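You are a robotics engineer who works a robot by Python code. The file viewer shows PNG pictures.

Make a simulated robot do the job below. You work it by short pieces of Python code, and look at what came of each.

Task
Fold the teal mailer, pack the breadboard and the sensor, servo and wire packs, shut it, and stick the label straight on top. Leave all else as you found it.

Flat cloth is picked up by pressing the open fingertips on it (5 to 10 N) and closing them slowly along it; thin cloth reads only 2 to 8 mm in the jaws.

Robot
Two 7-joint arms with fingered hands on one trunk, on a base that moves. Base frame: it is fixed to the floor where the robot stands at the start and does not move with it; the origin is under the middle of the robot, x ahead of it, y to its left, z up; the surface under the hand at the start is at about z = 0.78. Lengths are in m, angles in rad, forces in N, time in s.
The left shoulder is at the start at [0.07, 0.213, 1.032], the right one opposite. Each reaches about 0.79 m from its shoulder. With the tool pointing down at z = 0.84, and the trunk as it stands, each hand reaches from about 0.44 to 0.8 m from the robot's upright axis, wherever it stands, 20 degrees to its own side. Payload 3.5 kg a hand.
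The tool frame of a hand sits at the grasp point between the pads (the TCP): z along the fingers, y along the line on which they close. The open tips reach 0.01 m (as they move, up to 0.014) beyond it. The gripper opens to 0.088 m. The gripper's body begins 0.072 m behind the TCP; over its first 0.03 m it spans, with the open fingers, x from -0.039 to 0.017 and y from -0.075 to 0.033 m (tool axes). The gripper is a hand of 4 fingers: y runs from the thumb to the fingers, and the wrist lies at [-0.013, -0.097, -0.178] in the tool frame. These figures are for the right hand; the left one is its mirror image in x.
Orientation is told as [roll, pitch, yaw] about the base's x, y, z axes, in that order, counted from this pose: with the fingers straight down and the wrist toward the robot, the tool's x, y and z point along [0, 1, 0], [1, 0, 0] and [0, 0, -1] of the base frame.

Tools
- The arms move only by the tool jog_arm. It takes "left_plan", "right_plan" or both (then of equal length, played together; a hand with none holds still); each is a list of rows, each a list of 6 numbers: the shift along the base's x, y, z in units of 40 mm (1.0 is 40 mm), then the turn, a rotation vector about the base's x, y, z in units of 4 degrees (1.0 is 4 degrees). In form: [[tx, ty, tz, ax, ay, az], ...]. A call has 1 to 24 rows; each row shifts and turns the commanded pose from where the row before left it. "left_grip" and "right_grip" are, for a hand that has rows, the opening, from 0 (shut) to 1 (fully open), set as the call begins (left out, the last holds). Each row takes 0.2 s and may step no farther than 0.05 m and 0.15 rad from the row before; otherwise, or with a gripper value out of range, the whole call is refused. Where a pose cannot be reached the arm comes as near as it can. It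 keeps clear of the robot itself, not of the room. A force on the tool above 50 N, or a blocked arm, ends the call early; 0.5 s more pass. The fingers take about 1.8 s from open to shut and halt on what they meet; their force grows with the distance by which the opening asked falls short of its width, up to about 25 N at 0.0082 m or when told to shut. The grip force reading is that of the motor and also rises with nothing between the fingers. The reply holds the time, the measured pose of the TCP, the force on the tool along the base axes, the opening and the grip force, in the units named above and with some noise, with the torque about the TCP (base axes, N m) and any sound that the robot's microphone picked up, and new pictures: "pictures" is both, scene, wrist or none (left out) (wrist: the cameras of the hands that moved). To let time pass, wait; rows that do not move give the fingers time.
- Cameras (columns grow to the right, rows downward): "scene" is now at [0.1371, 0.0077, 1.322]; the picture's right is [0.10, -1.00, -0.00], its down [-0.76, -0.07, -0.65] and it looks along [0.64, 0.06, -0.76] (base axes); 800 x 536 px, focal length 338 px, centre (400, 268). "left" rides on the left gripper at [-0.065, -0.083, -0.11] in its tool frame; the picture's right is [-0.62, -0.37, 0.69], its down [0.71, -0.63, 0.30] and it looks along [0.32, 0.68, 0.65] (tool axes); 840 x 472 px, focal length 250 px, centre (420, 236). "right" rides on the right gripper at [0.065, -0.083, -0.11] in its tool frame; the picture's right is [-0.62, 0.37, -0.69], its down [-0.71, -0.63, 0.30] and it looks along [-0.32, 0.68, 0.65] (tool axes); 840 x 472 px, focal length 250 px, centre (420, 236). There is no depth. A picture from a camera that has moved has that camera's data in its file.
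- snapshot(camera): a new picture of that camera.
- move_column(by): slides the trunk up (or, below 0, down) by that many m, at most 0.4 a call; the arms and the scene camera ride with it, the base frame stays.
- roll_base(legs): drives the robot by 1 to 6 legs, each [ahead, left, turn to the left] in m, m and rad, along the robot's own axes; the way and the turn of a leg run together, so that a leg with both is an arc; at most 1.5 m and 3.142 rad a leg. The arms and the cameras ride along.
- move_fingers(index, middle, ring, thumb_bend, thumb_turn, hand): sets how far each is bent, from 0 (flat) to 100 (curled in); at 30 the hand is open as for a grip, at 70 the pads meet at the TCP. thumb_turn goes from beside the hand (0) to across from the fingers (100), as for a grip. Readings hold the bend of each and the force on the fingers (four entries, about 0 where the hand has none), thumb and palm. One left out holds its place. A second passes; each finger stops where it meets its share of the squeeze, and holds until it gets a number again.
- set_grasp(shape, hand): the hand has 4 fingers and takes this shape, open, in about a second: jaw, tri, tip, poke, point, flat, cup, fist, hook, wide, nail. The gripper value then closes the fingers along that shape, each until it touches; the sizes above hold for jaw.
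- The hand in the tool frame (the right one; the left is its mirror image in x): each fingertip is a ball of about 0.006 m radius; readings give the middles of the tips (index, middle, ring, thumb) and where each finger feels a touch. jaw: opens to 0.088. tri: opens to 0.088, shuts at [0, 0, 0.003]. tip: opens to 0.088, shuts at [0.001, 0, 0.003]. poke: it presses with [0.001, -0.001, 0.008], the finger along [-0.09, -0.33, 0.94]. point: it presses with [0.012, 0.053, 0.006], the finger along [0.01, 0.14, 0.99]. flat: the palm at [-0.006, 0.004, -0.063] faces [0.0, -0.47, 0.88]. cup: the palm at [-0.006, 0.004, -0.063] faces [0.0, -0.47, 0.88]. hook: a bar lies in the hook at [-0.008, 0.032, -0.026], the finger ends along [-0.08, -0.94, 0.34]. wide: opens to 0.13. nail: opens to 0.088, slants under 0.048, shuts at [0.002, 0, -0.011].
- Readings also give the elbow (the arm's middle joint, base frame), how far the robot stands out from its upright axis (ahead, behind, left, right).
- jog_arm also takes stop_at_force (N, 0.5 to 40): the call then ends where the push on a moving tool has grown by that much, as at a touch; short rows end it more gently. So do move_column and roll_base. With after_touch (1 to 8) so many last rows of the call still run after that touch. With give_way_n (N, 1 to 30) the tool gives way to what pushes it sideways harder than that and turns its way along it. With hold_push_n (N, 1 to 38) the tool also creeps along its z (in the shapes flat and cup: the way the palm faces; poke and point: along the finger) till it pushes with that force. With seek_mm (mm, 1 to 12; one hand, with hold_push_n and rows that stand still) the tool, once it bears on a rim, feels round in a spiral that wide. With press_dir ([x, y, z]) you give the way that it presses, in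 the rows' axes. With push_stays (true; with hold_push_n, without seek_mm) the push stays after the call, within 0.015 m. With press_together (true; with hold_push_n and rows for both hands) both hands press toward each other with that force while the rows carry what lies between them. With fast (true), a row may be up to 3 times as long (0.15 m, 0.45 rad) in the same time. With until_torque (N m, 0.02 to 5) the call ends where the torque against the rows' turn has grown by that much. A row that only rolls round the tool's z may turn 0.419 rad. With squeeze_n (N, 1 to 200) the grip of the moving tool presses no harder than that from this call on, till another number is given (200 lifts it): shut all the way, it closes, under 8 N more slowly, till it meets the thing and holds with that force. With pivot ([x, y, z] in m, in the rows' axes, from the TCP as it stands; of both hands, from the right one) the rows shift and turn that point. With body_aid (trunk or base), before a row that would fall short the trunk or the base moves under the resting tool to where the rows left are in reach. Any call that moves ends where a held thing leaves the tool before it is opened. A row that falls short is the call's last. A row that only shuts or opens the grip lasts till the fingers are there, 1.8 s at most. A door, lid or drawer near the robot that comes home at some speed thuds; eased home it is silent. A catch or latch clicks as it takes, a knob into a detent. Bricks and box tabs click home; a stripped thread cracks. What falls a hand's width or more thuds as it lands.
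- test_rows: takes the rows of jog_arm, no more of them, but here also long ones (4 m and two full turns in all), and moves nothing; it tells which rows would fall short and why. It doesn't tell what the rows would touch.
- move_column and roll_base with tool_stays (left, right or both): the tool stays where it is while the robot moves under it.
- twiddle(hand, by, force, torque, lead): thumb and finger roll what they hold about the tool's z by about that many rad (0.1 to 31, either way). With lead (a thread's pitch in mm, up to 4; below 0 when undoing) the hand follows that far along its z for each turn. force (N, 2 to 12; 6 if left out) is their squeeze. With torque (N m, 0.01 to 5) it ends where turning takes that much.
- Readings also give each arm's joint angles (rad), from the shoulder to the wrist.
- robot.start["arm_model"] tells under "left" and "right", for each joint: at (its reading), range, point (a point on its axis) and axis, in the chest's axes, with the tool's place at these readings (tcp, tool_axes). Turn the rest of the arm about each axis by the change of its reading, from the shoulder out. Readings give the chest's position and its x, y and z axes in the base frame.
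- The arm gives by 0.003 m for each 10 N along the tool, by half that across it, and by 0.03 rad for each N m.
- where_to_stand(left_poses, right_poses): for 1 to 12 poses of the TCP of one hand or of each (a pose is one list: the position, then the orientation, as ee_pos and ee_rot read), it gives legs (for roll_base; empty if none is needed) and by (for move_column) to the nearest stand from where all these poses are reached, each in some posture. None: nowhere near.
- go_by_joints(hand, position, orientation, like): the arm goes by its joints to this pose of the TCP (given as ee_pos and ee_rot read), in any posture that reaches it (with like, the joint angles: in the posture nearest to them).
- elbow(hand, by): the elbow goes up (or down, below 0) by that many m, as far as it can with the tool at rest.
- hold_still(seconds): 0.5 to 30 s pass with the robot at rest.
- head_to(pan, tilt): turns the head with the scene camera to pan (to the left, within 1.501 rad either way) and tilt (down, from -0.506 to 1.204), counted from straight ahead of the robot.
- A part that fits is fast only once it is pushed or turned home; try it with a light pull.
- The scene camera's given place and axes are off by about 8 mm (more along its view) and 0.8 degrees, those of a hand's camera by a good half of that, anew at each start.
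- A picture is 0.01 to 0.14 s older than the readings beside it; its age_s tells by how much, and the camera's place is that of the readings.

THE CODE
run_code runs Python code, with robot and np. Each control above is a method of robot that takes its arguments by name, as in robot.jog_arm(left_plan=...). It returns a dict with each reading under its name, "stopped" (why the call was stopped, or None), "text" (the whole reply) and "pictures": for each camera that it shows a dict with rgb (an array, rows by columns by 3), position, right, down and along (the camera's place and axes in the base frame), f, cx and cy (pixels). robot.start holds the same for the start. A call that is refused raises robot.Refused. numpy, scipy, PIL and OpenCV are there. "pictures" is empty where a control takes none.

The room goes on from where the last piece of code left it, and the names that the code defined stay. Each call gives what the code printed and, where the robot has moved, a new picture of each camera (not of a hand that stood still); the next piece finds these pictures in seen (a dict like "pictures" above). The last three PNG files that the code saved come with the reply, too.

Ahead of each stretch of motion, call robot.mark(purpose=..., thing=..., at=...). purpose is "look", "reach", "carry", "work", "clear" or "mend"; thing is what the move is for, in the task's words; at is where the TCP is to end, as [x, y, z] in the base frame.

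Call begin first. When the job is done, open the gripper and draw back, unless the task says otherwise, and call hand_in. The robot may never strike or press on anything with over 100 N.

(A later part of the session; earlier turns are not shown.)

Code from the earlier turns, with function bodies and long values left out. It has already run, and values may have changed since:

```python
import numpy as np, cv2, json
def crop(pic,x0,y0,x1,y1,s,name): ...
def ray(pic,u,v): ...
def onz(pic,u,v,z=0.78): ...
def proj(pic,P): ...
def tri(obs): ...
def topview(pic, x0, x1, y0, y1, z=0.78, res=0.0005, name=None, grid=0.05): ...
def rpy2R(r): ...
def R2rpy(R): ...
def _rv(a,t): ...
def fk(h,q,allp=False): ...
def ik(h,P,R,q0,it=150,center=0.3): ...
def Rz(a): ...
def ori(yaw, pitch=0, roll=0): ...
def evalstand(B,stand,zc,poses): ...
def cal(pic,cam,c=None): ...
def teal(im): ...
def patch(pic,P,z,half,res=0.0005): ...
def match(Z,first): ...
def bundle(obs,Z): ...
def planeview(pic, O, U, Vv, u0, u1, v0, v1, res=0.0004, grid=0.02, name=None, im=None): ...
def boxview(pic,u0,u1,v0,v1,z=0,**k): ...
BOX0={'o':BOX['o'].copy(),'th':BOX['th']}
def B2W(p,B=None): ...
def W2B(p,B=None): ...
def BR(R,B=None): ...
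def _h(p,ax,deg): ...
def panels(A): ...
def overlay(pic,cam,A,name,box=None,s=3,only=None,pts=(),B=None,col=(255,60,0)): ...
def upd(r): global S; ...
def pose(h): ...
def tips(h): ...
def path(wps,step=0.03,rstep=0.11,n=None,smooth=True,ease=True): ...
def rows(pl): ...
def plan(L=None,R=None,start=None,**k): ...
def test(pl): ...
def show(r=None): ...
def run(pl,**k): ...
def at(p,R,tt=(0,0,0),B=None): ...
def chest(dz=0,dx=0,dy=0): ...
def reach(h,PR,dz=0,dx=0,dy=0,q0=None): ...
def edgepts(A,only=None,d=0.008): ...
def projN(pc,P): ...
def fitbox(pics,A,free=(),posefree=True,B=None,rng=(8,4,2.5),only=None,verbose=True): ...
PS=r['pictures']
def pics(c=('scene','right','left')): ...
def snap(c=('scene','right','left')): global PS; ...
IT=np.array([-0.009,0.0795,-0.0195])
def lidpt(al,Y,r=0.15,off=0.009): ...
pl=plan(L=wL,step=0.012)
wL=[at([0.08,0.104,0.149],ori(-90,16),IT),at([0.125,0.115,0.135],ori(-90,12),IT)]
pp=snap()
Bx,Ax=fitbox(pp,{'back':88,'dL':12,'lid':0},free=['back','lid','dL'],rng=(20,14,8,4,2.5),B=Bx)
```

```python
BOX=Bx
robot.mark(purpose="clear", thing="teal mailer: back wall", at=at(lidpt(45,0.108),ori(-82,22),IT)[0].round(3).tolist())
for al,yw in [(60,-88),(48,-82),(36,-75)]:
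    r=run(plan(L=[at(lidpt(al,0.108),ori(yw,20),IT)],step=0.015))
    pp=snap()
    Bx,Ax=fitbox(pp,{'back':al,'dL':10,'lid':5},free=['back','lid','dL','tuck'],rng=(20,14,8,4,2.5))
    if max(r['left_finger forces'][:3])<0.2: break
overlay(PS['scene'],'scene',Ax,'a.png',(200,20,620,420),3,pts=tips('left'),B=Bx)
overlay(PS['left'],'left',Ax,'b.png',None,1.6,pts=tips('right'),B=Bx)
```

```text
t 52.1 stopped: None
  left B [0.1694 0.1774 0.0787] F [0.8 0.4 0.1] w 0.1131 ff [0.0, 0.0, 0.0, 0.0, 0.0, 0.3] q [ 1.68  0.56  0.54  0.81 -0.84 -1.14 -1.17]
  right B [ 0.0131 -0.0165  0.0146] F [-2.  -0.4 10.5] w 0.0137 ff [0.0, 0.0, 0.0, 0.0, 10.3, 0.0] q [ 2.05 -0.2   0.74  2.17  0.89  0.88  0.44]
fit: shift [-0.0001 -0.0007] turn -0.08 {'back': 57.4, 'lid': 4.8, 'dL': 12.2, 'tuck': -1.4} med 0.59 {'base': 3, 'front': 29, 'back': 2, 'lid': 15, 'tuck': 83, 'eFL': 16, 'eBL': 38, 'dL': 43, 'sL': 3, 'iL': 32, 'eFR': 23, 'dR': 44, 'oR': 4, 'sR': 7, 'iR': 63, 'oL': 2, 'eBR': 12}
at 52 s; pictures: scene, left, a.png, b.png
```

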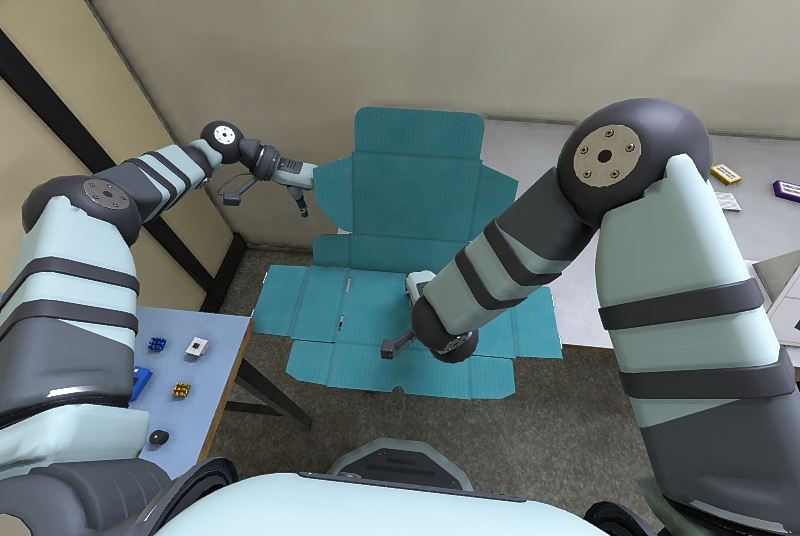

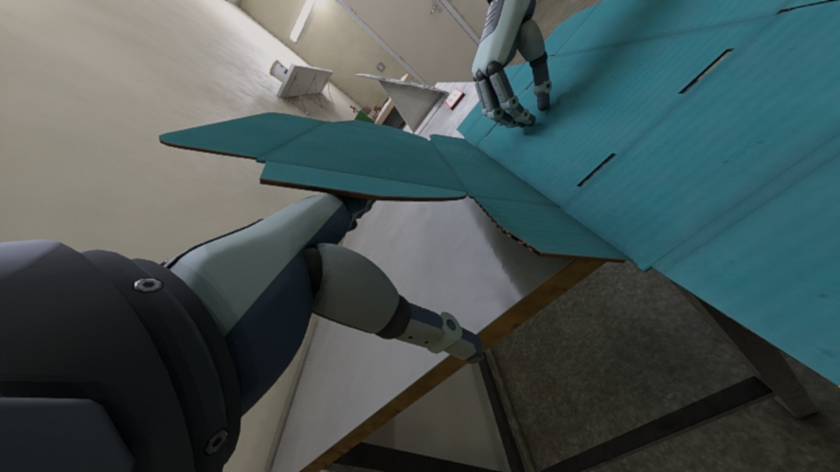

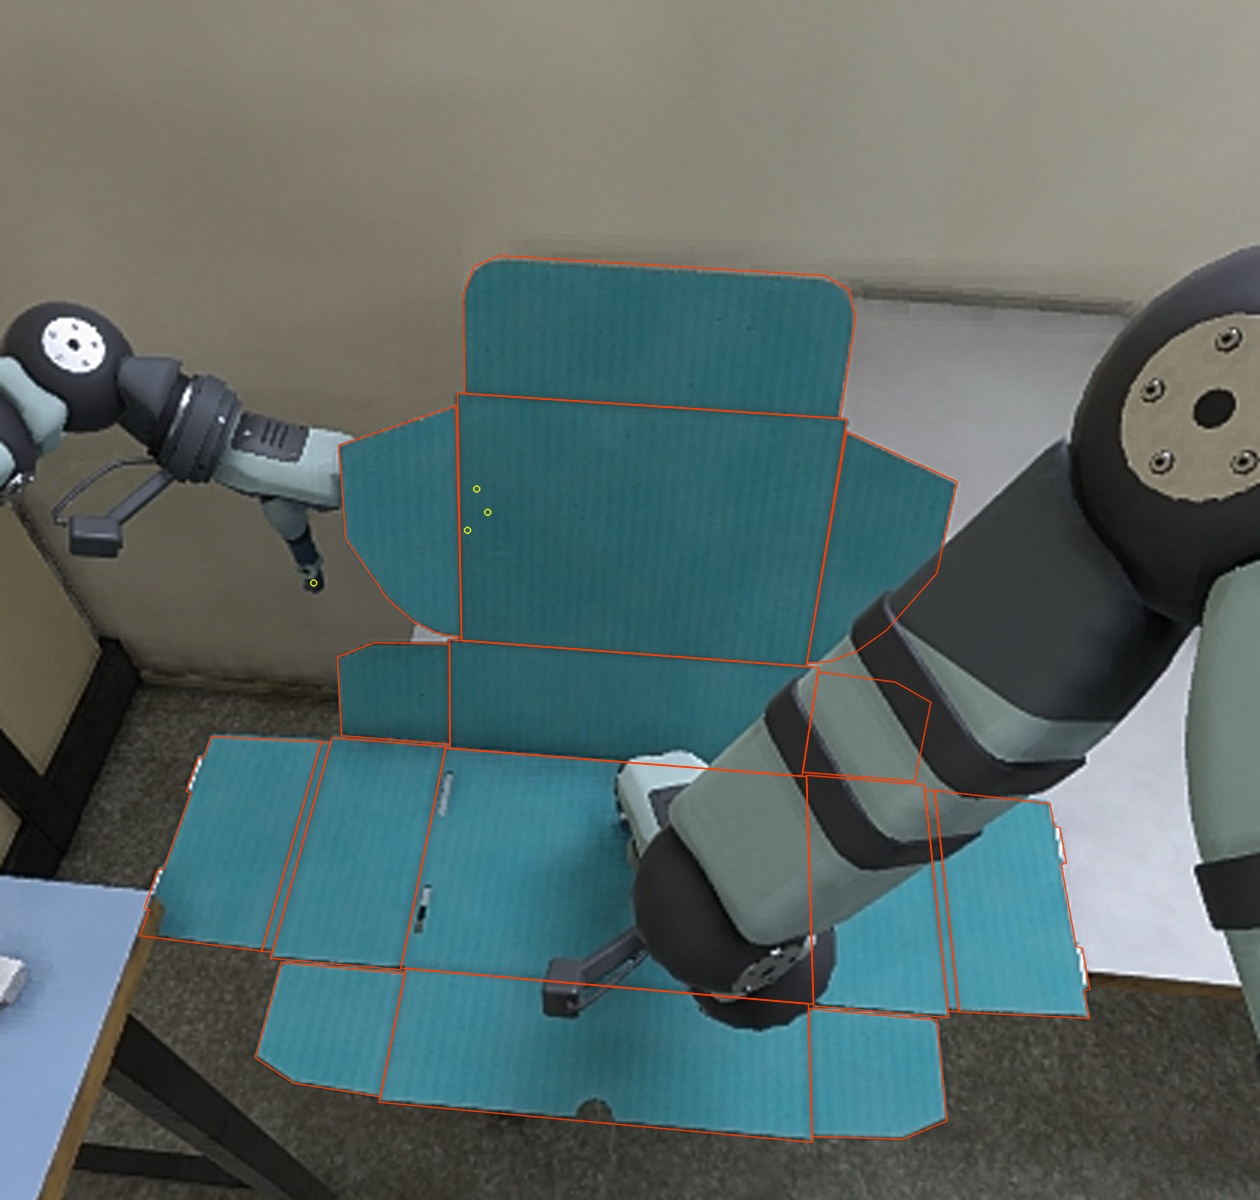

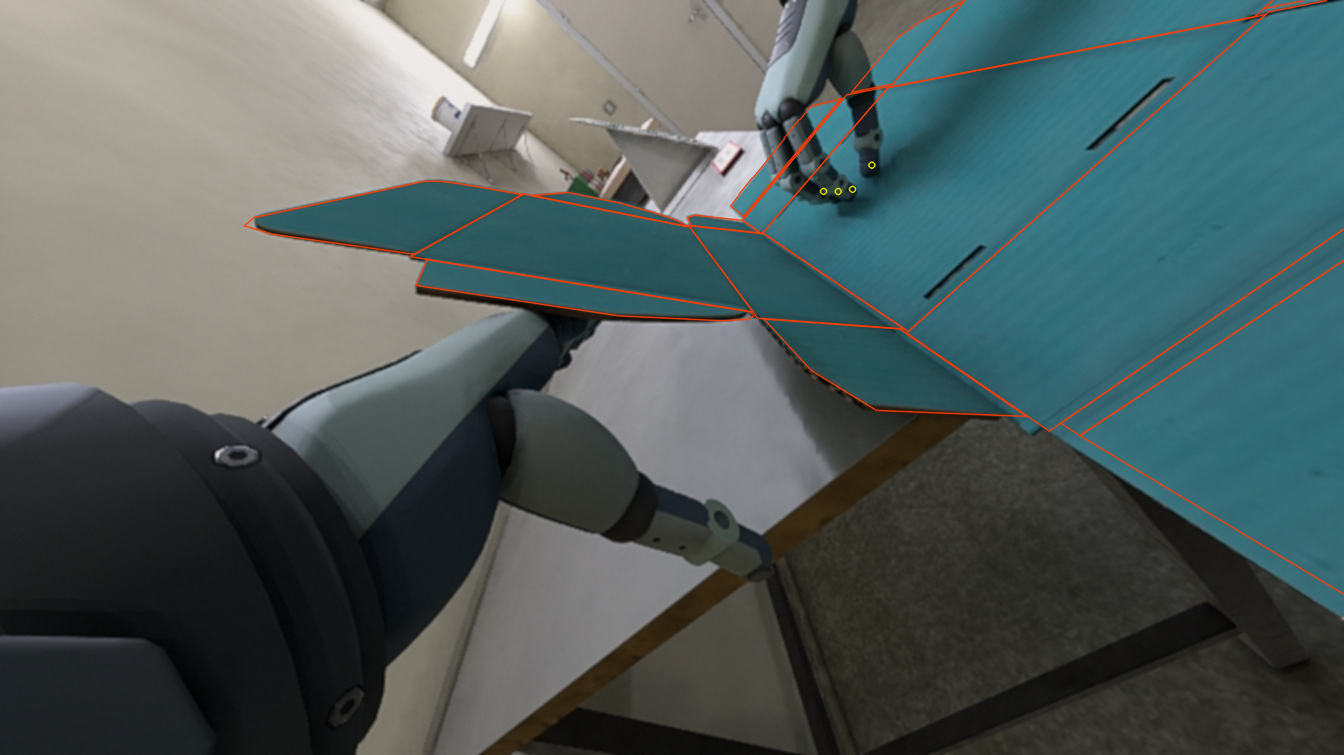

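```python
BOX=Bx
LT=np.array([[-0.009,0.0795,-0.0195],[0.009,0.09,-0.0148],[0.0275,0.082,-0.0195]])
def onplane(p0_,n,p,R,T=LT,k=0,off=0.007):
    # pose (box frame in, world out) with tip k near p and the nearest tip 'off' from the plane on side n
    n=np.array(n,float);tcp=np.array(p,float)-R@T[k];d=((tcp+T@R.T)-p0_)@n
    return at(tcp+n*(off-d.min()),R)
def backpose(al,r,pt,Y=0.1,yw=-90):
    a=np.radians(al);return onplane(np.array([0.079,0,0]),[np.sin(a),0,-np.cos(a)],lidpt(al,Y,r),ori(yw,pt))
P,R=pose('right');TT=np.array([0,-0.013,0.003]);Rh=ori(45,12,0)
gR=at([0.025,-0.25,0.011],Rh,TT)
wR=[(P+[0,-0.006,0.018],R),at([0.02,-0.235,0.03],Rh,TT),gR]
robot.mark(purpose="reach", thing="teal mailer: hold the side panel", at=gR[0].round(3).tolist())
pl=plan(R=wR,step=0.035);test(pl)
r=run(pl)
r=run({'right_plan':[[0,0,-0.1,0,0,0]]+[[0]*6]*3},hold_push_n=12,press_dir=[0,0,-1],push_stays=True)
pp=snap()
Bx,Ax=fitbox(pp,Ax,free=['back','lid','dL','tuck'],rng=(8,4,2.5));BOX=Bx
wL=[backpose(*a) for a in [(75,.145,16),(90,.125,8),(103,.095,-2),(115,.07,-10),(128,.066,-15),(140,.066,-20)]]
pl=plan(L=wL,step=0.014);test(pl)
```

```text
9 rows: every row is in reach
right fingertips at the last pose, as now bent (base frame): [[0.517, 0.146, 0.792], [0.527, 0.136, 0.793], [0.536, 0.125, 0.796], [0.502, 0.125, 0.789]]
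t 54.4 stopped: None
  left B [0.1698 0.1762 0.0797] F [ 0.7 -0.7  0. ] w 0.1131 ff [0.0, 0.1, 0.0, 0.0, 0.1, 0.3] q [ 1.68  0.56  0.54  0.81 -0.84 -1.14 -1.17]
  right B [ 0.0324 -0.2419  0.012 ] F [-1.3 -1.3  5.2] w 0.0145 ff [0.1, 0.0, 0.0, 0.1, 5.2, 0.1] q [ 2.24  0.77 -0.03  2.08 -0.43  0.08 -1.5 ]
t 55.5 stopped: None left_mean force: [0.33, -0.04, -0.14] right_mean force: [-4.03, -0.94, 14.09]
  left B [0.1695 0.1763 0.0794] F [ 0.1 -0.1  0.3] w 0.1131 ff [0.0, 0.1, 0.0, 0.0, 0.0, 0.2] q [ 1.68  0.56  0.54  0.8  -0.84 -1.14 -1.17]
  right B [ 0.0325 -0.2414  0.0125] F [-2.9  0.5 11.4] w 0.0122 ff [0.0, 0.0, 0.0, 0.0, 11.5, 0.0] q [ 2.24  0.77 -0.03  2.08 -0.43  0.07 -1.49]
fit: shift [-0.0069 -0.0013] turn 2.66 {'back': 54.9, 'lid': 4.2, 'dL': 10.9, 'tuck': -12.1} med 0.5 {'front': 28, 'lid': 15, 'tuck': 52, 'eFL': 16, 'eBL': 27, 'dL': 34, 'oL': 1, 'sL': 2, 'iL': 29, 'eFR': 36, 'eBR': 30, 'dR': 74, 'sR': 6, 'iR': 74, 'oR': 10, 'back': 1}
13 rows: every row is in reach
left fingertips at the last pose, as now bent (base frame): [[0.512, 0.475, 0.83], [0.531, 0.468, 0.824], [0.55, 0.473, 0.831], [0.517, 0.601, 0.853]]
at 56 s; pictures: scene, right
```

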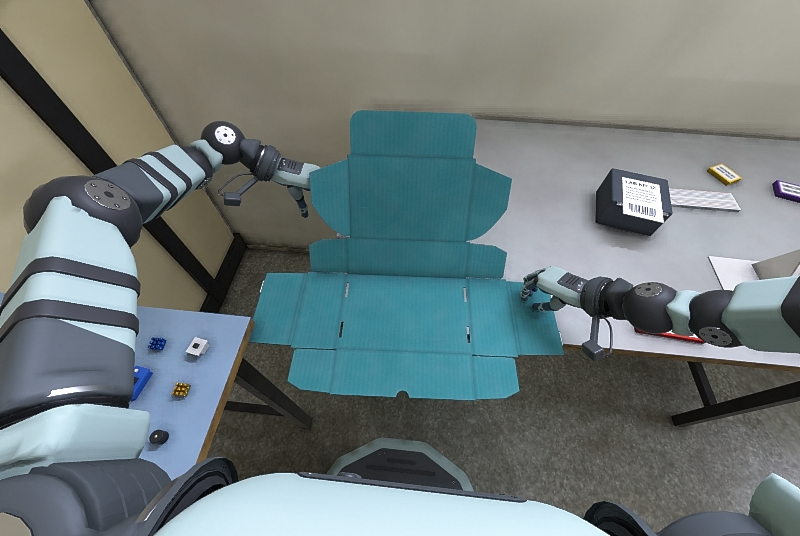

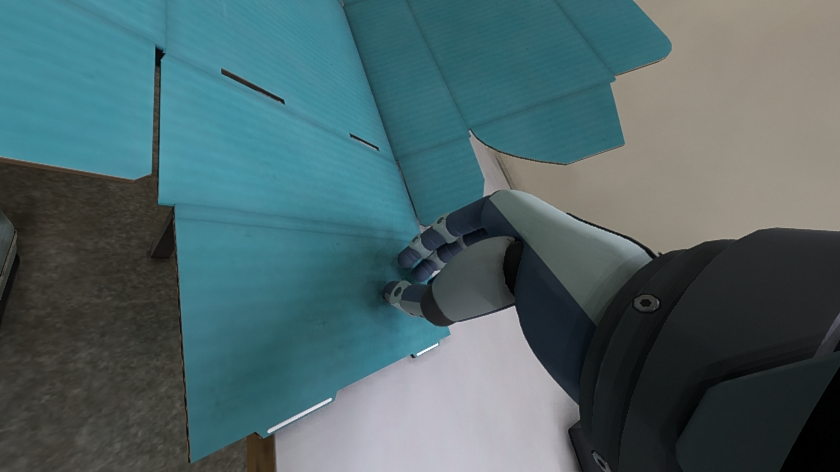

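```python
gR=at([0.018,-0.247,0.0095],ori(28,1,0))
robot.mark(purpose="mend", thing="teal mailer: hold the side panel", at=gR[0].round(3).tolist())
P,R=pose('right')
pl=plan(R=[at([0.02,-0.247,0.018],ori(36,6,0)),at([0.018,-0.247,0.016],ori(28,1,0))],n=4)
r=run(pl,right_grip=1.0)
print(W2B(tips('right')))
r=run({'right_plan':[[0,0,-0.15,0,0,0]]+[[0]*6]*4},hold_push_n=20,press_dir=[0,0,-1],push_stays=True)
print(W2B(tips('right')))
pp=snap()
Bx,Ax=fitbox(pp,{**Ax,'tuck':0},free=['back','lid','dL'],rng=(8,4,2.5));BOX=Bx
print(W2B(tips('left')))
overlay(PS['scene'],'scene',Ax,'a.png',(200,70,660,420),3,pts=tips('left'),B=Bx)
```

```text
t 57.5 stopped: None
  left B [0.1859 0.1703 0.0791] F [-0.1  0.8  0.3] w 0.1131 ff [0.2, 0.0, 0.1, 0.0, 0.0, 0.0] q [ 1.68  0.56  0.54  0.81 -0.85 -1.14 -1.17]
  right B [ 0.0184 -0.2462  0.0117] F [-0.4  0.6 -0.1] w 0.0825 ff [0.0, 0.0, 0.1, 0.0, 0.0, 0.1] q [ 2.32  0.61  0.    2.19 -0.19  0.3  -1.12]
[[ 0.0586 -0.2191  0.0097]
 [ 0.0669 -0.232   0.0102]
 [ 0.073  -0.2427  0.0133]
 [-0.0258 -0.2692  0.0087]]
t 59.0 stopped: None left_mean force: [0.04, 0.25, -0.22] right_mean force: [-2.65, -2.25, 21.44]
  left B [0.1839 0.1692 0.0805] F [ 0.5  0.8 -0.9] w 0.113 ff [0.4, 0.0, 0.0, 0.1, 0.0, 0.1] q [ 1.68  0.56  0.55  0.8  -0.84 -1.14 -1.17]
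  right B [ 0.0212 -0.2448  0.0072] F [-5.6 -3.2 21.6] w 0.0865 ff [0.1, 15.2, 0.0, 0.0, 7.1, 0.0] q [ 2.29  0.62  0.01  2.17 -0.21  0.32 -1.13]
[[ 0.0615 -0.2178  0.0061]
 [ 0.0677 -0.2303  0.0051]
 [ 0.0758 -0.2415  0.0098]
 [-0.0239 -0.2685  0.004 ]]
fit: shift [-0.0108 -0.0105] turn 0.4 {'back': 49.4, 'lid': 7.6, 'dL': 9.0} med 0.51 {'front': 28, 'lid': 16, 'tuck': 43, 'eFL': 16, 'eBL': 22, 'dL': 29, 'oL': 2, 'sL': 2, 'iL': 35, 'eFR': 36, 'eBR': 31, 'dR': 65, 'sR': 5, 'iR': 47, 'oR': 5, 'back': 3}
[[0.1851 0.1091 0.1263]
 [0.2033 0.0983 0.1246]
 [0.2223 0.1071 0.1263]
 [0.1931 0.2213 0.064 ]]
at 59 s; pictures: scene, right, a.png
```

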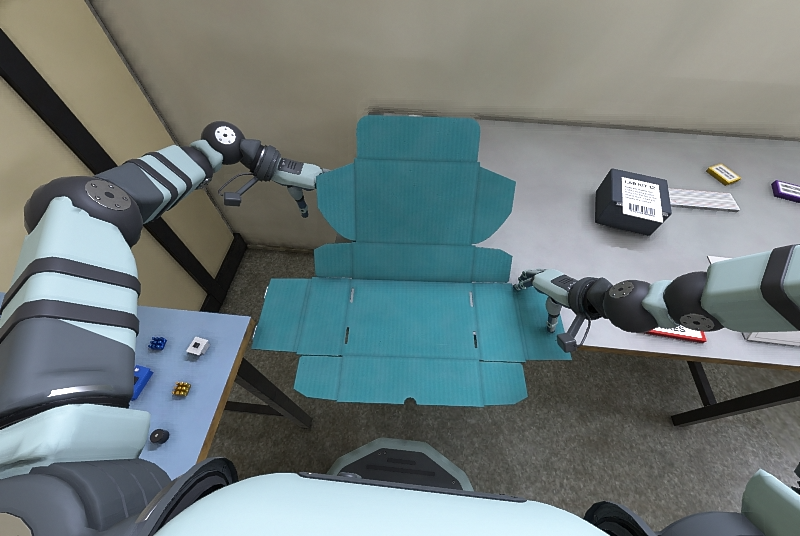

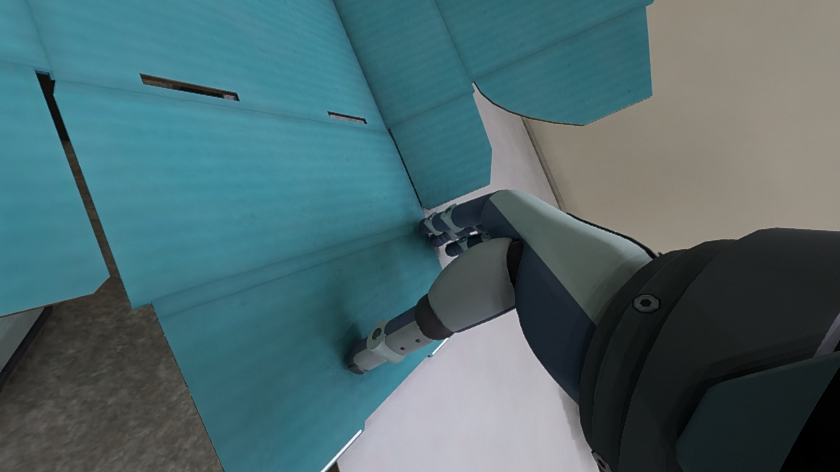

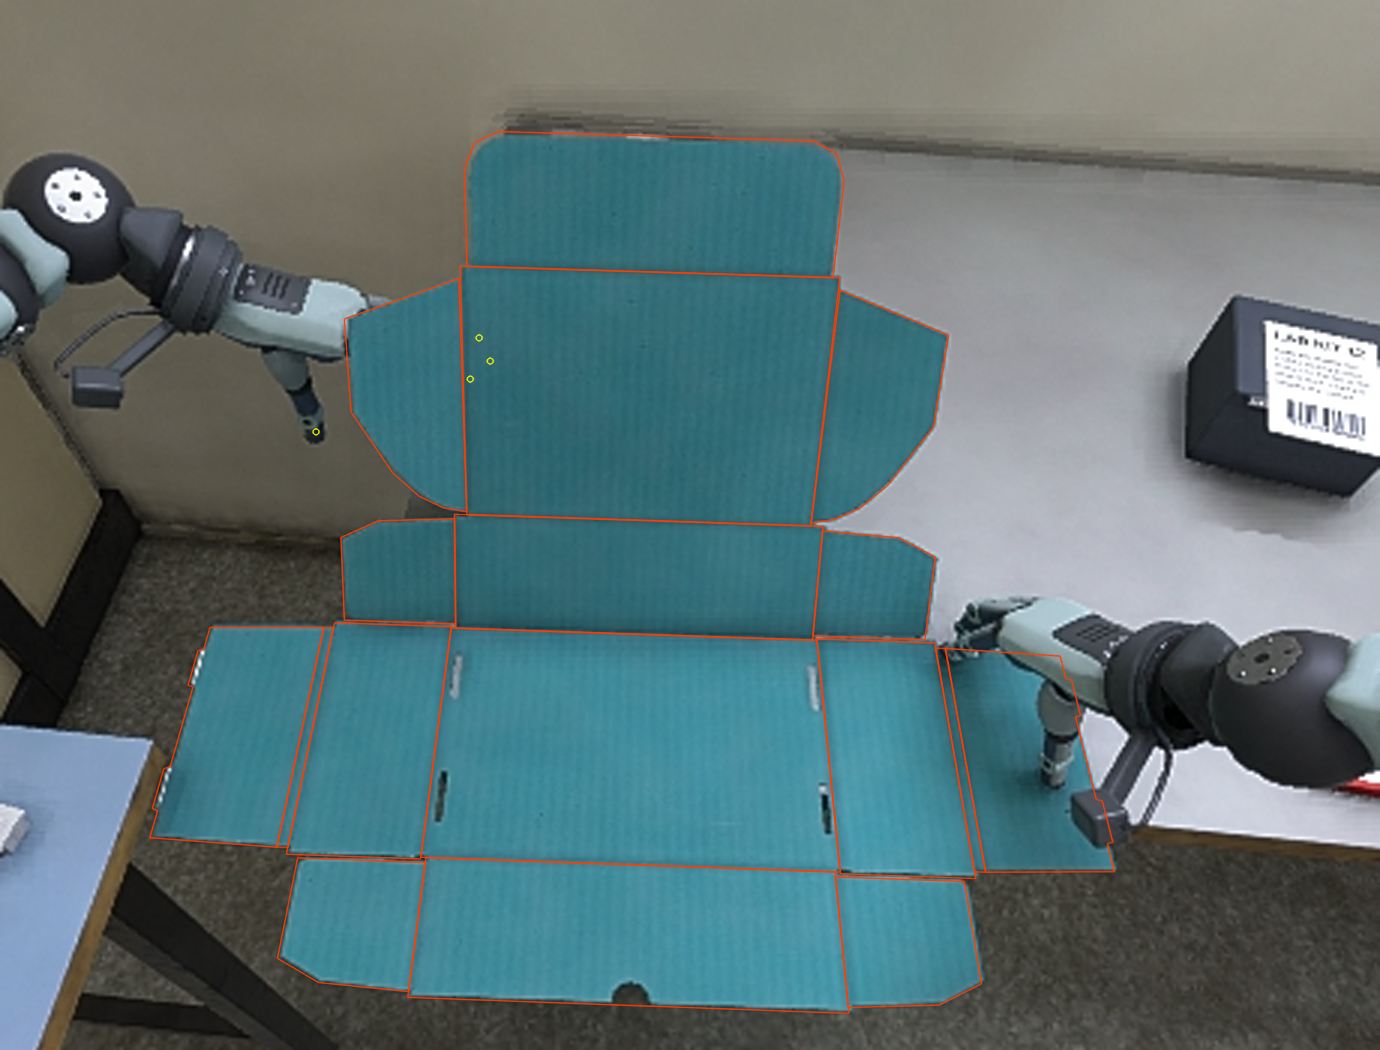

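```python
r=run({'right_plan':[[0]*6]*5},right_grip=0.7,hold_push_n=20,press_dir=[0,0,-1],push_stays=True)
pp=snap()
Bx,Ax=fitbox(pp,Ax,free=['back','lid','dL'],rng=(8,4,2.5));BOX=Bx
print(W2B(tips('right')),W2B(tips('left')))
def edges(): return W2B(B2W([[-0.104,-0.2,0],[-0.104,0.08,0],[-0.104,0.25,0],[0.2,0.25,0]],BOX0))
print(BOX,edges())
```

```text
t 60.5 stopped: None left_mean force: [0.29, 0.11, -0.22] right_mean force: [-1.76, -1.39, 19.53]
  left B [0.1961 0.1784 0.0804] F [ 0.   0.5 -0.8] w 0.1131 ff [0.4, 0.0, 0.0, 0.1, 0.1, 0.0] q [ 1.68  0.56  0.54  0.8  -0.84 -1.14 -1.17]
  right B [ 0.0301 -0.2345  0.0087] F [-1.6 -1.3 19.4] w 0.0721 ff [4.5, 5.4, 0.0, 0.0, 10.2, 0.0] q [ 2.3   0.61  0.01  2.17 -0.2   0.31 -1.12]
fit: shift [-0.0002 -0.0005] turn 0.09 {'back': 52.5, 'lid': 0.2, 'dL': 11.7} med 0.5 {'front': 28, 'lid': 15, 'tuck': 77, 'eFL': 16, 'eBL': 24, 'dL': 40, 'oL': 2, 'sL': 2, 'iL': 37, 'eFR': 37, 'eBR': 33, 'dR': 74, 'sR': 6, 'iR': 53, 'oR': 13}
[[ 0.0622 -0.2125  0.0063]
 [ 0.0738 -0.2222  0.0073]
 [ 0.0729 -0.2372  0.0099]
 [-0.014  -0.2575  0.0065]] [[0.1863 0.1094 0.1251]
 [0.2039 0.0987 0.1247]
 [0.2229 0.1074 0.1263]
 [0.1939 0.2216 0.0638]]
{'o': array([0.4693, 0.3636, 0.7828]), 'th': np.float64(0.012464846260127055)} [[-0.0409 -0.2704  0.    ]
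 [-0.0224  0.009   0.    ]
 [-0.0112  0.1787  0.    ]
 [ 0.2922  0.1586  0.    ]]
at 61 s; pictures: scene, right
```

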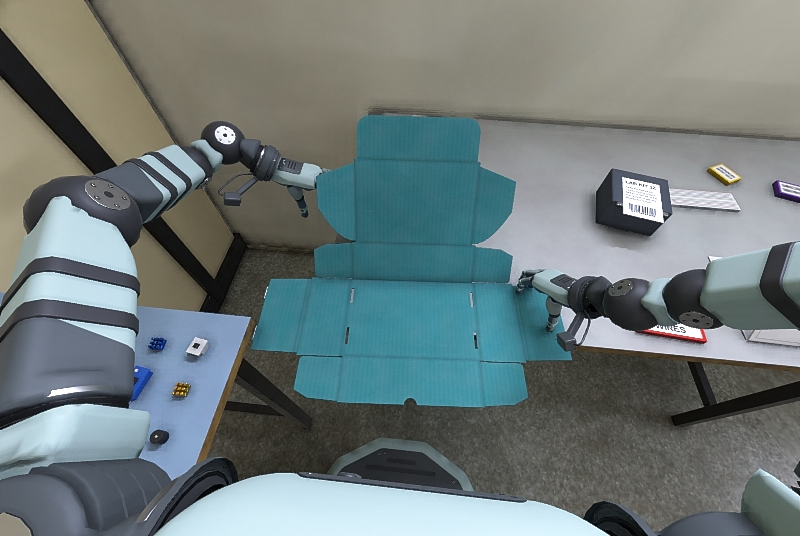

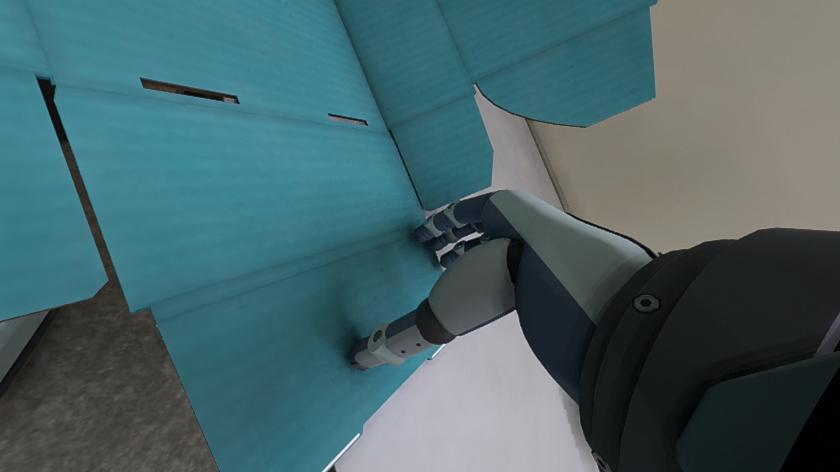

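```python
wL=[backpose(*a) for a in [(65,.155,18),(78,.145,15),(90,.135,10),(105,.13,2),(120,.125,-6),(132,.115,-12),(143,.10,-16)]]
robot.mark(purpose="work", thing="teal mailer: back wall", at=wL[-1][0].round(3).tolist())
pl=plan(L=wL,step=0.014);t=test(pl)
if 'every row' in t['text']:
    r=run({'left_plan':pl['left_plan']+[[0]*6]*4})
    pp=snap()
    Bx,Ax=fitbox(pp,{'back':141,'lid':8,'dL':11},free=['back','lid','dL'],rng=(14,8,4,2.5))
    print(W2B(tips('left'),Bx))
    overlay(PS['scene'],'scene',Ax,'a.png',(200,120,660,480),3,pts=tips('left'),B=Bx)
    overlay(PS['right'],'right',Ax,'b.png',None,1.6,pts=tips('left'),B=Bx)
```

```text
17 rows: every row is in reach
left fingertips at the last pose, as now bent (base frame): [[0.472, 0.464, 0.848], [0.49, 0.457, 0.841], [0.509, 0.463, 0.848], [0.475, 0.591, 0.862]]
t 61.6 stopped: stopped in row 4 (right hand): the held thing left the tool; the commanded pose is now the measured one
  left B [0.1849 0.1744 0.0841] F [-0.3 -0.1 -0.3] w 0.113 ff [0.3, 0.0, 0.0, 0.1, 0.1, 0.1] q [ 1.81  0.55  0.36  0.98 -0.9  -0.99 -1.16]
  right B [ 0.0331 -0.2329  0.0095] F [ 4.8  1.6 14.5] w 0.0622 ff [0.0, 0.0, 0.0, 0.1, 14.3, 0.0] q [ 2.31  0.59  0.02  2.17 -0.18  0.29 -1.09]
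fit: shift [-0.0018  0.0052] turn 2.71 {'back': 143.8, 'lid': 8.4, 'dL': 11.0} med 0.49 {'front': 28, 'tuck': 22, 'eFL': 16, 'oL': 1, 'sL': 2, 'iL': 37, 'eFR': 41, 'sR': 7, 'iR': 52, 'eBR': 6, 'dR': 3, 'oR': 13, 'back': 1, 'lid': 2}
[[0.1823 0.0909 0.1282]
 [0.1995 0.0797 0.1277]
 [0.2188 0.0878 0.1294]
 [0.193  0.2033 0.0678]]
at 62 s; pictures: scene, right, left, a.png, b.png
```

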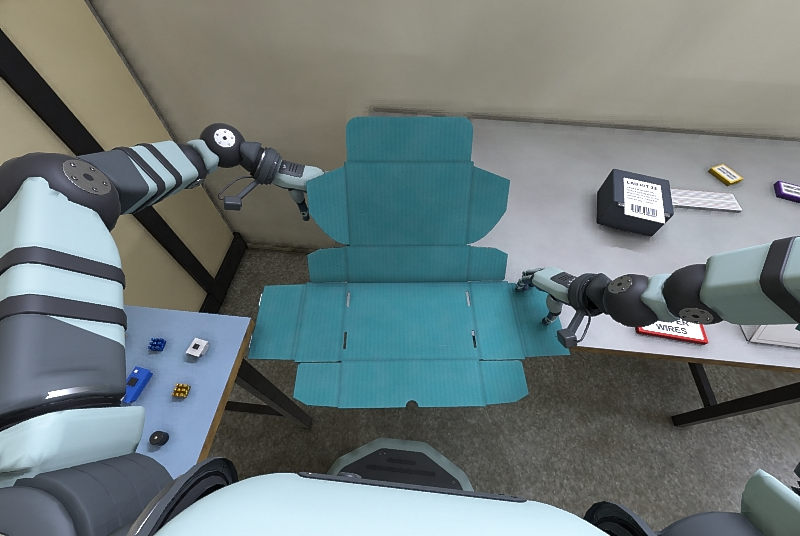

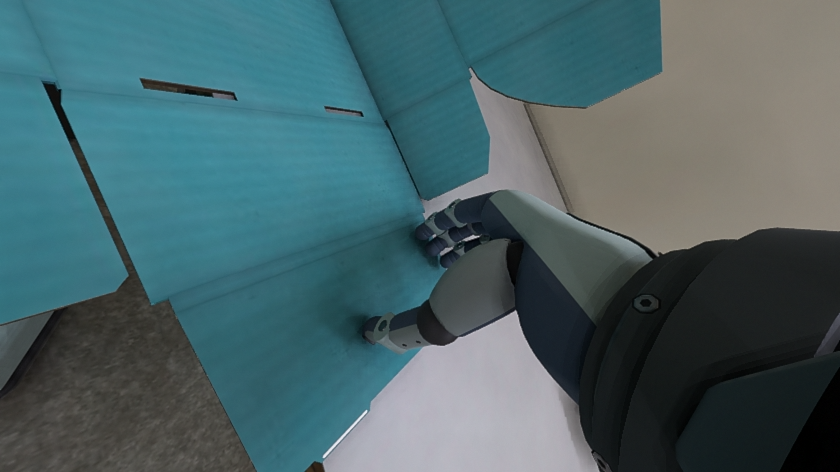

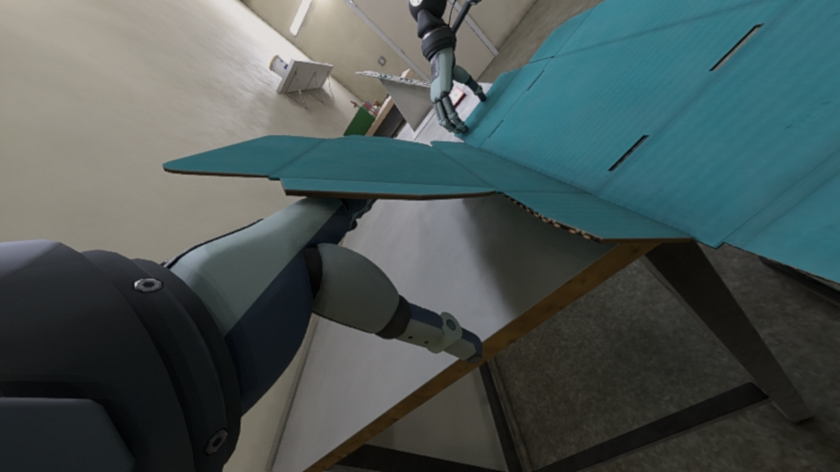

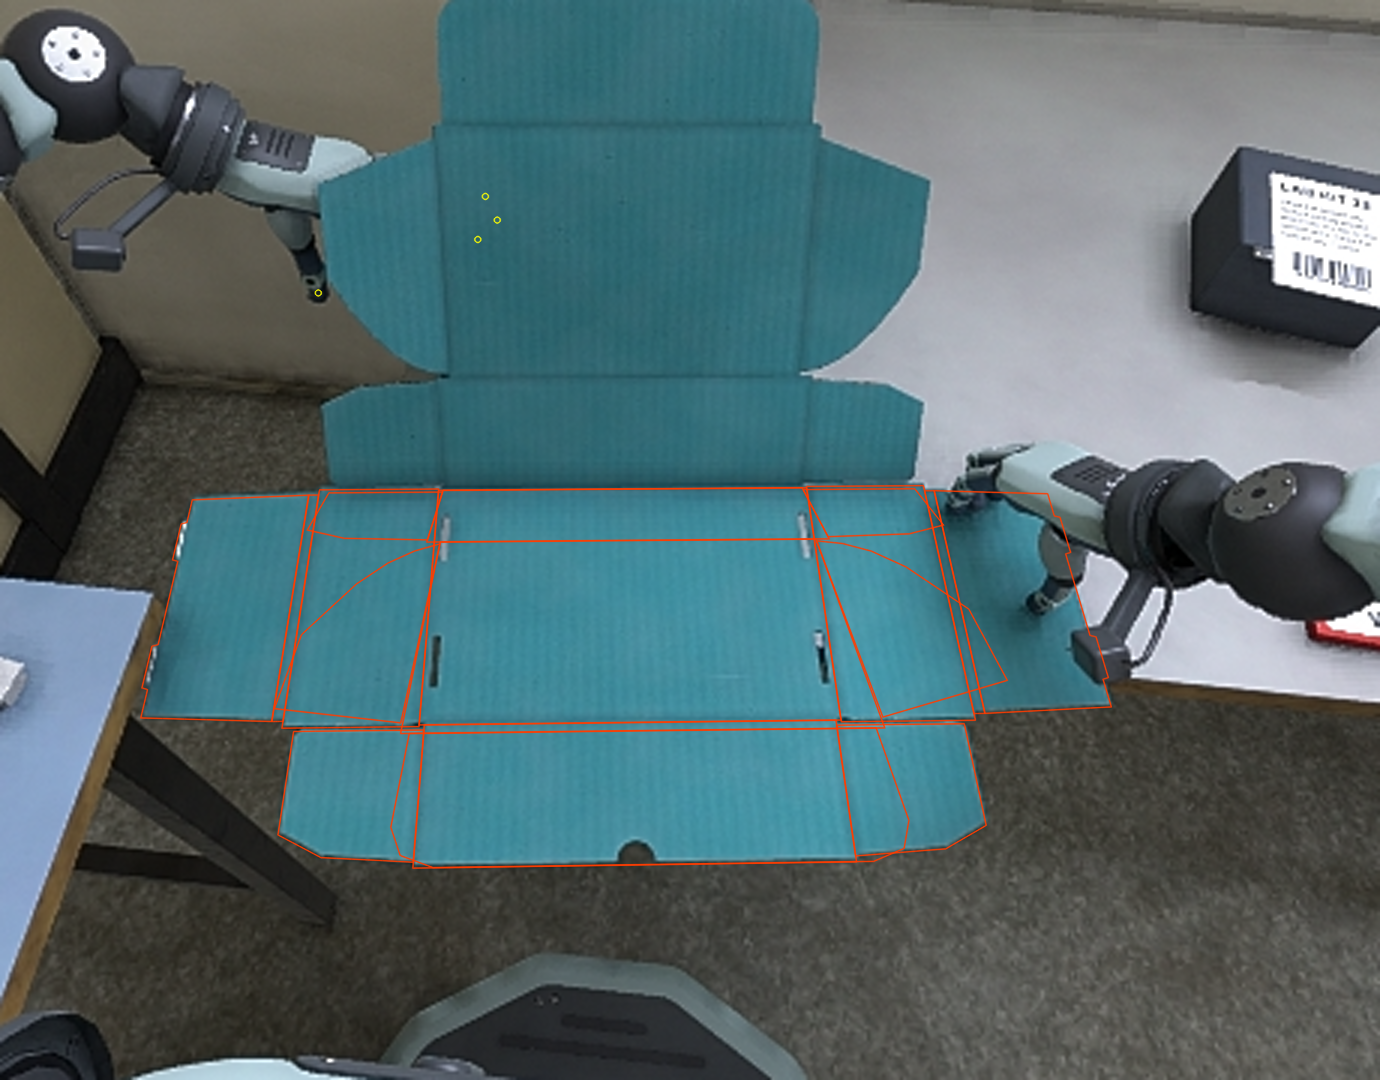

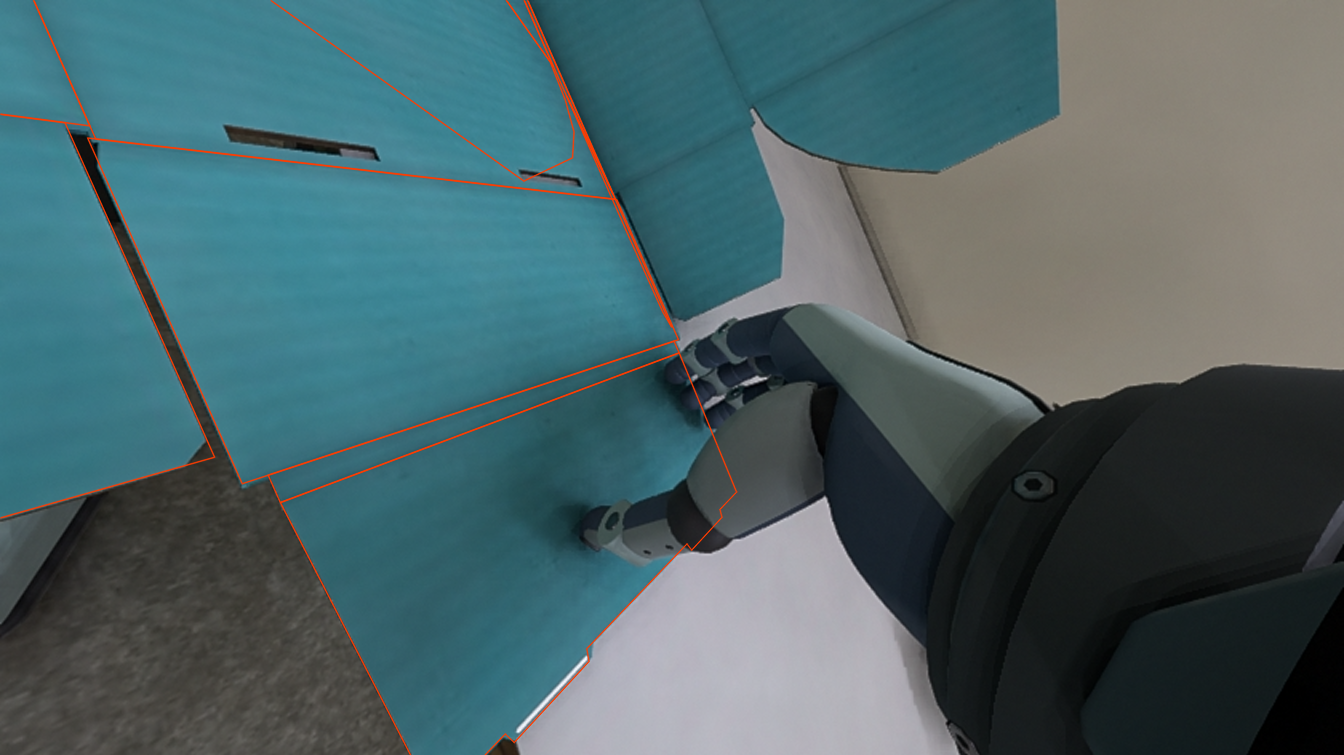

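```python
pp=snap()
Bx,Ax=fitbox(pp,{'back':53,'lid':3,'dL':11},free=['back','lid'],rng=(8,4,2.5),B=Bx);BOX=Bx
print(edges(),W2B(tips('left')))
wL=[at([0.2,0.115,0.092],ori(-84,22),IT),at([0.2,0.215,0.085],ori(-76,22),IT)]
robot.mark(purpose="mend", thing="teal mailer: back onto the table", at=wL[-1][0].round(3).tolist())
pl=plan(L=wL,step=0.022);t=test(pl)
r=run(pl)
pp=snap()
Bx,Ax=fitbox(pp,{'back':45,'lid':0,'dL':11},free=['back','lid'],rng=(20,14,8,4,2.5));BOX=Bx
overlay(PS['scene'],'scene',Ax,'a.png',(200,70,660,420),3,pts=tips('left'),B=Bx)
```

```text
fit: shift [-0.0001  0.0004] turn 0.03 {'back': 55.2, 'lid': 0.6} med 0.52 {'front': 28, 'lid': 16, 'tuck': 76, 'eFL': 16, 'eBL': 21, 'dL': 33, 'oL': 2, 'sL': 2, 'iL': 35, 'eFR': 39, 'eBR': 38, 'dR': 67, 'sR': 7, 'iR': 51, 'back': 1, 'oR': 13}
[[-0.0521 -0.2738  0.    ]
 [-0.0203  0.0044  0.    ]
 [-0.001   0.1733  0.    ]
 [ 0.3011  0.1387  0.    ]] [[0.1824 0.0904 0.1282]
 [0.1996 0.0792 0.1277]
 [0.2189 0.0873 0.1294]
 [0.1932 0.2028 0.0678]]
8 rows: every row is in reach
left fingertips at the last pose, as now bent (base frame): [[0.652, 0.594, 0.869], [0.672, 0.59, 0.869], [0.688, 0.603, 0.871], [0.625, 0.699, 0.802]]
t 63.9 stopped: None
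  left B [0.1916 0.2816 0.0385] F [ 0.1  0.6 -0.3] w 0.1131 ff [0.0, 0.0, 0.0, 0.1, 0.0, 0.0] q [ 1.72  0.81  0.3   0.96 -0.95 -0.88 -1.19]
  right B [ 0.0223 -0.2411  0.0084] F [ 5.4 -0.2 17.5] w 0.0606 ff [0.0, 2.3, 0.1, 0.1, 16.7, 0.0] q [ 2.3   0.6   0.02  2.16 -0.18  0.3  -1.1 ]
fit: shift [-0.0022 -0.0003] turn -0.12 {'back': 40.9, 'lid': 1.2} med 0.47 {'front': 28, 'lid': 15, 'tuck': 79, 'eFL': 16, 'eBL': 26, 'dL': 42, 'oL': 2, 'sL': 2, 'iL': 35, 'eFR': 28, 'eBR': 41, 'dR': 62, 'sR': 4, 'iR': 39, 'oR': 8}
at 64 s; pictures: scene, left, a.png
```

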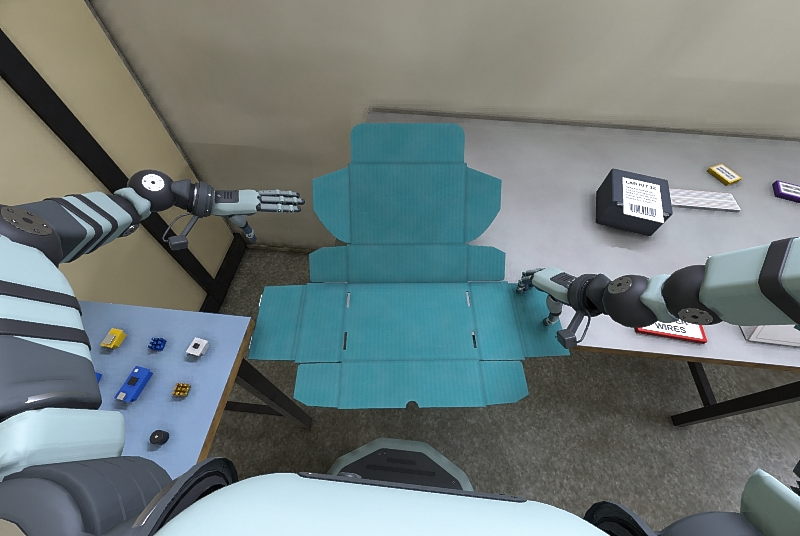

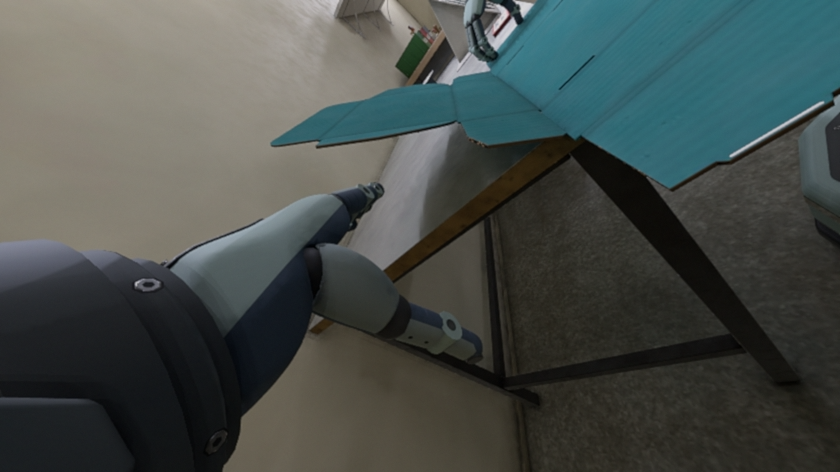

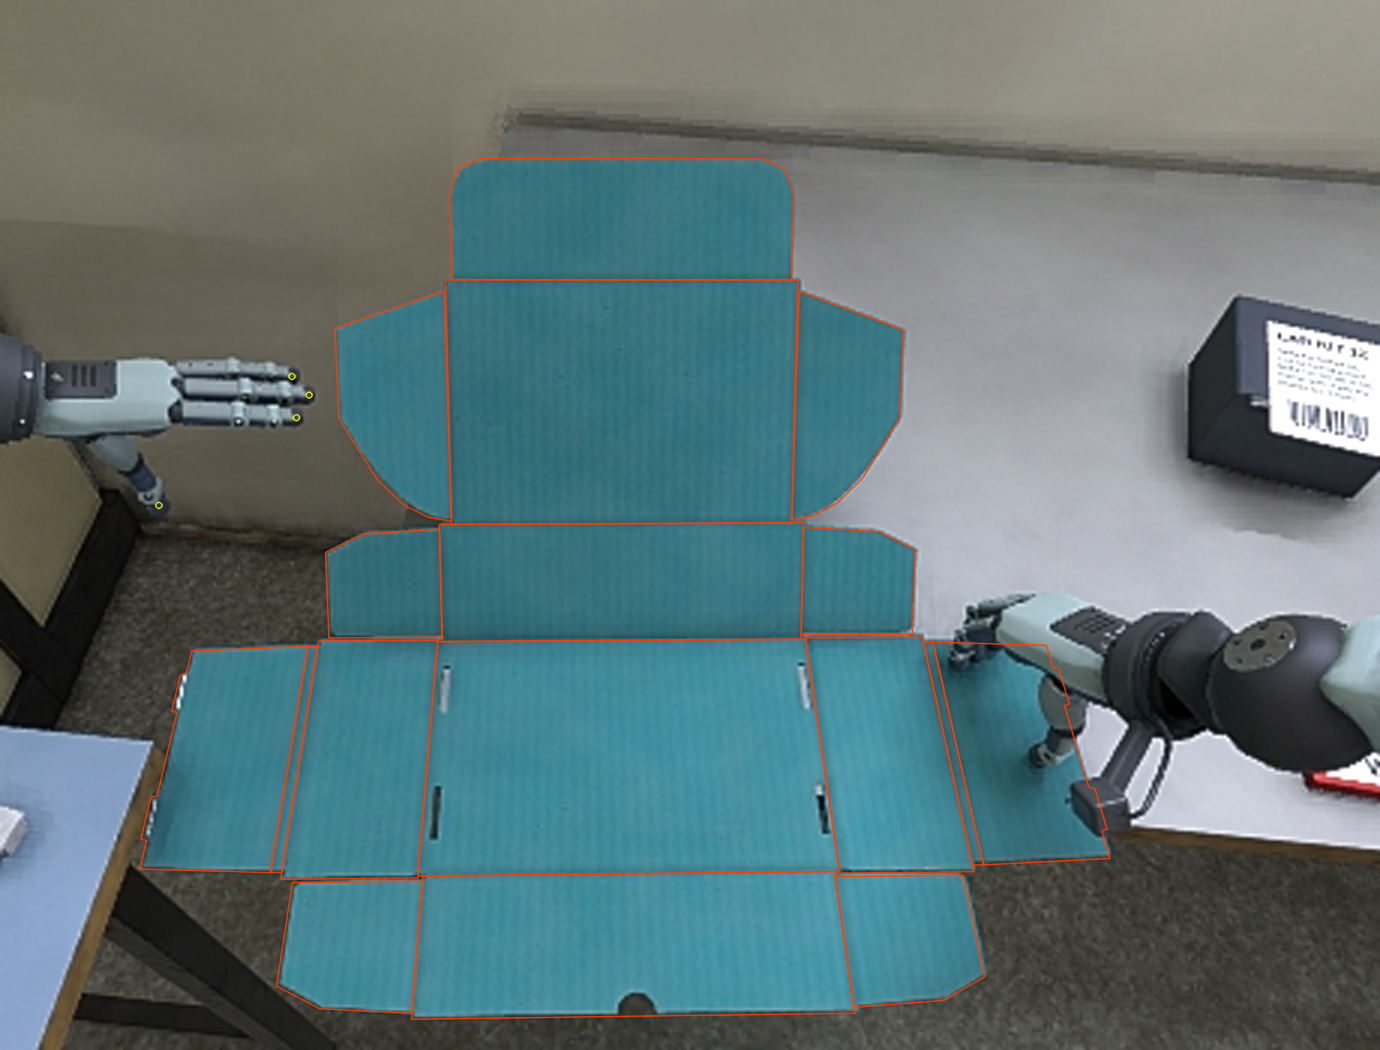

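```python
P,R=pose('right');MT=np.array([-0.009,0.037,0.003]);Rp=ori(22,-3,0)
g0=at([0.068,0.07,0.012],Rp,MT)
wR=[(P+[0,0,0.016],R),at([0.05,-0.1,0.04],Rp,MT),at([0.058,0.055,0.022],Rp,MT),g0,at([0.115,0.068,0.012],Rp,MT)]
robot.mark(purpose="mend", thing="teal mailer: back onto the table", at=wR[-1][0].round(3).tolist())
a=plan(R=wR[:1],n=2)['right_plan'];b=plan(R=wR[1:4],start={'right':wR[0]},step=0.035)['right_plan'];c=rows(path(wR[3:],n=5,ease=False))
pl={'right_plan':a+b+c};t=test(pl)
r=run(pl)
pp=snap()
B1={'o':B2W([0.028,0,0]),'th':BOX['th']-0.09}
Bx,Ax=fitbox(pp,Ax,free=['back','lid'],rng=(20,14,8,4,2.5),B=B1);BOX=Bx
print(BOX,edges(),W2B(tips('right')))
overlay(PS['scene'],'scene',Ax,'a.png',(200,70,660,420),3,pts=tips('left'),B=Bx)
```

```text
18 rows: every row is in reach
right fingertips at the last pose, as now bent (base frame): [[0.566, 0.454, 0.786], [0.572, 0.441, 0.786], [0.578, 0.429, 0.789], [0.5, 0.418, 0.792]]
t 67.9 stopped: None
  left B [0.1934 0.2822 0.0384] F [-0.2 -0.4 -0.3] w 0.1131 ff [0.0, 0.1, 0.0, 0.1, 0.0, 0.0] q [ 1.72  0.8   0.3   0.96 -0.95 -0.88 -1.19]
  right B [0.0732 0.0619 0.0109] F [-3.1  0.5  8. ] w 0.0621 ff [0.0, 5.7, 2.3, 0.0, 0.1, 0.0] q [ 2.04 -0.18  0.81  1.77  0.57  0.29 -0.16]
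fit: shift [ 0.007  -0.0007] turn 5.68 {'back': 31.0, 'lid': 16.3} med 0.51 {'front': 28, 'lid': 25, 'tuck': 19, 'eFL': 16, 'eBL': 47, 'dL': 26, 'oL': 6, 'sL': 5, 'iL': 52, 'eFR': 9, 'eBR': 13, 'oR': 1, 'sR': 2, 'iR': 47, 'dR': 8}
{'o': array([0.5   , 0.3695, 0.7828]), 'th': np.float64(0.0673625279911628)} [[-0.0868 -0.2714  0.    ]
 [-0.053   0.0065  0.    ]
 [-0.0324  0.1753  0.    ]
 [ 0.2693  0.1386  0.    ]] [[0.071  0.0807 0.0067]
 [0.0777 0.0681 0.0046]
 [0.0814 0.0544 0.0081]
 [0.0045 0.0491 0.009 ]]
at 68 s; pictures: scene, right, a.png
```

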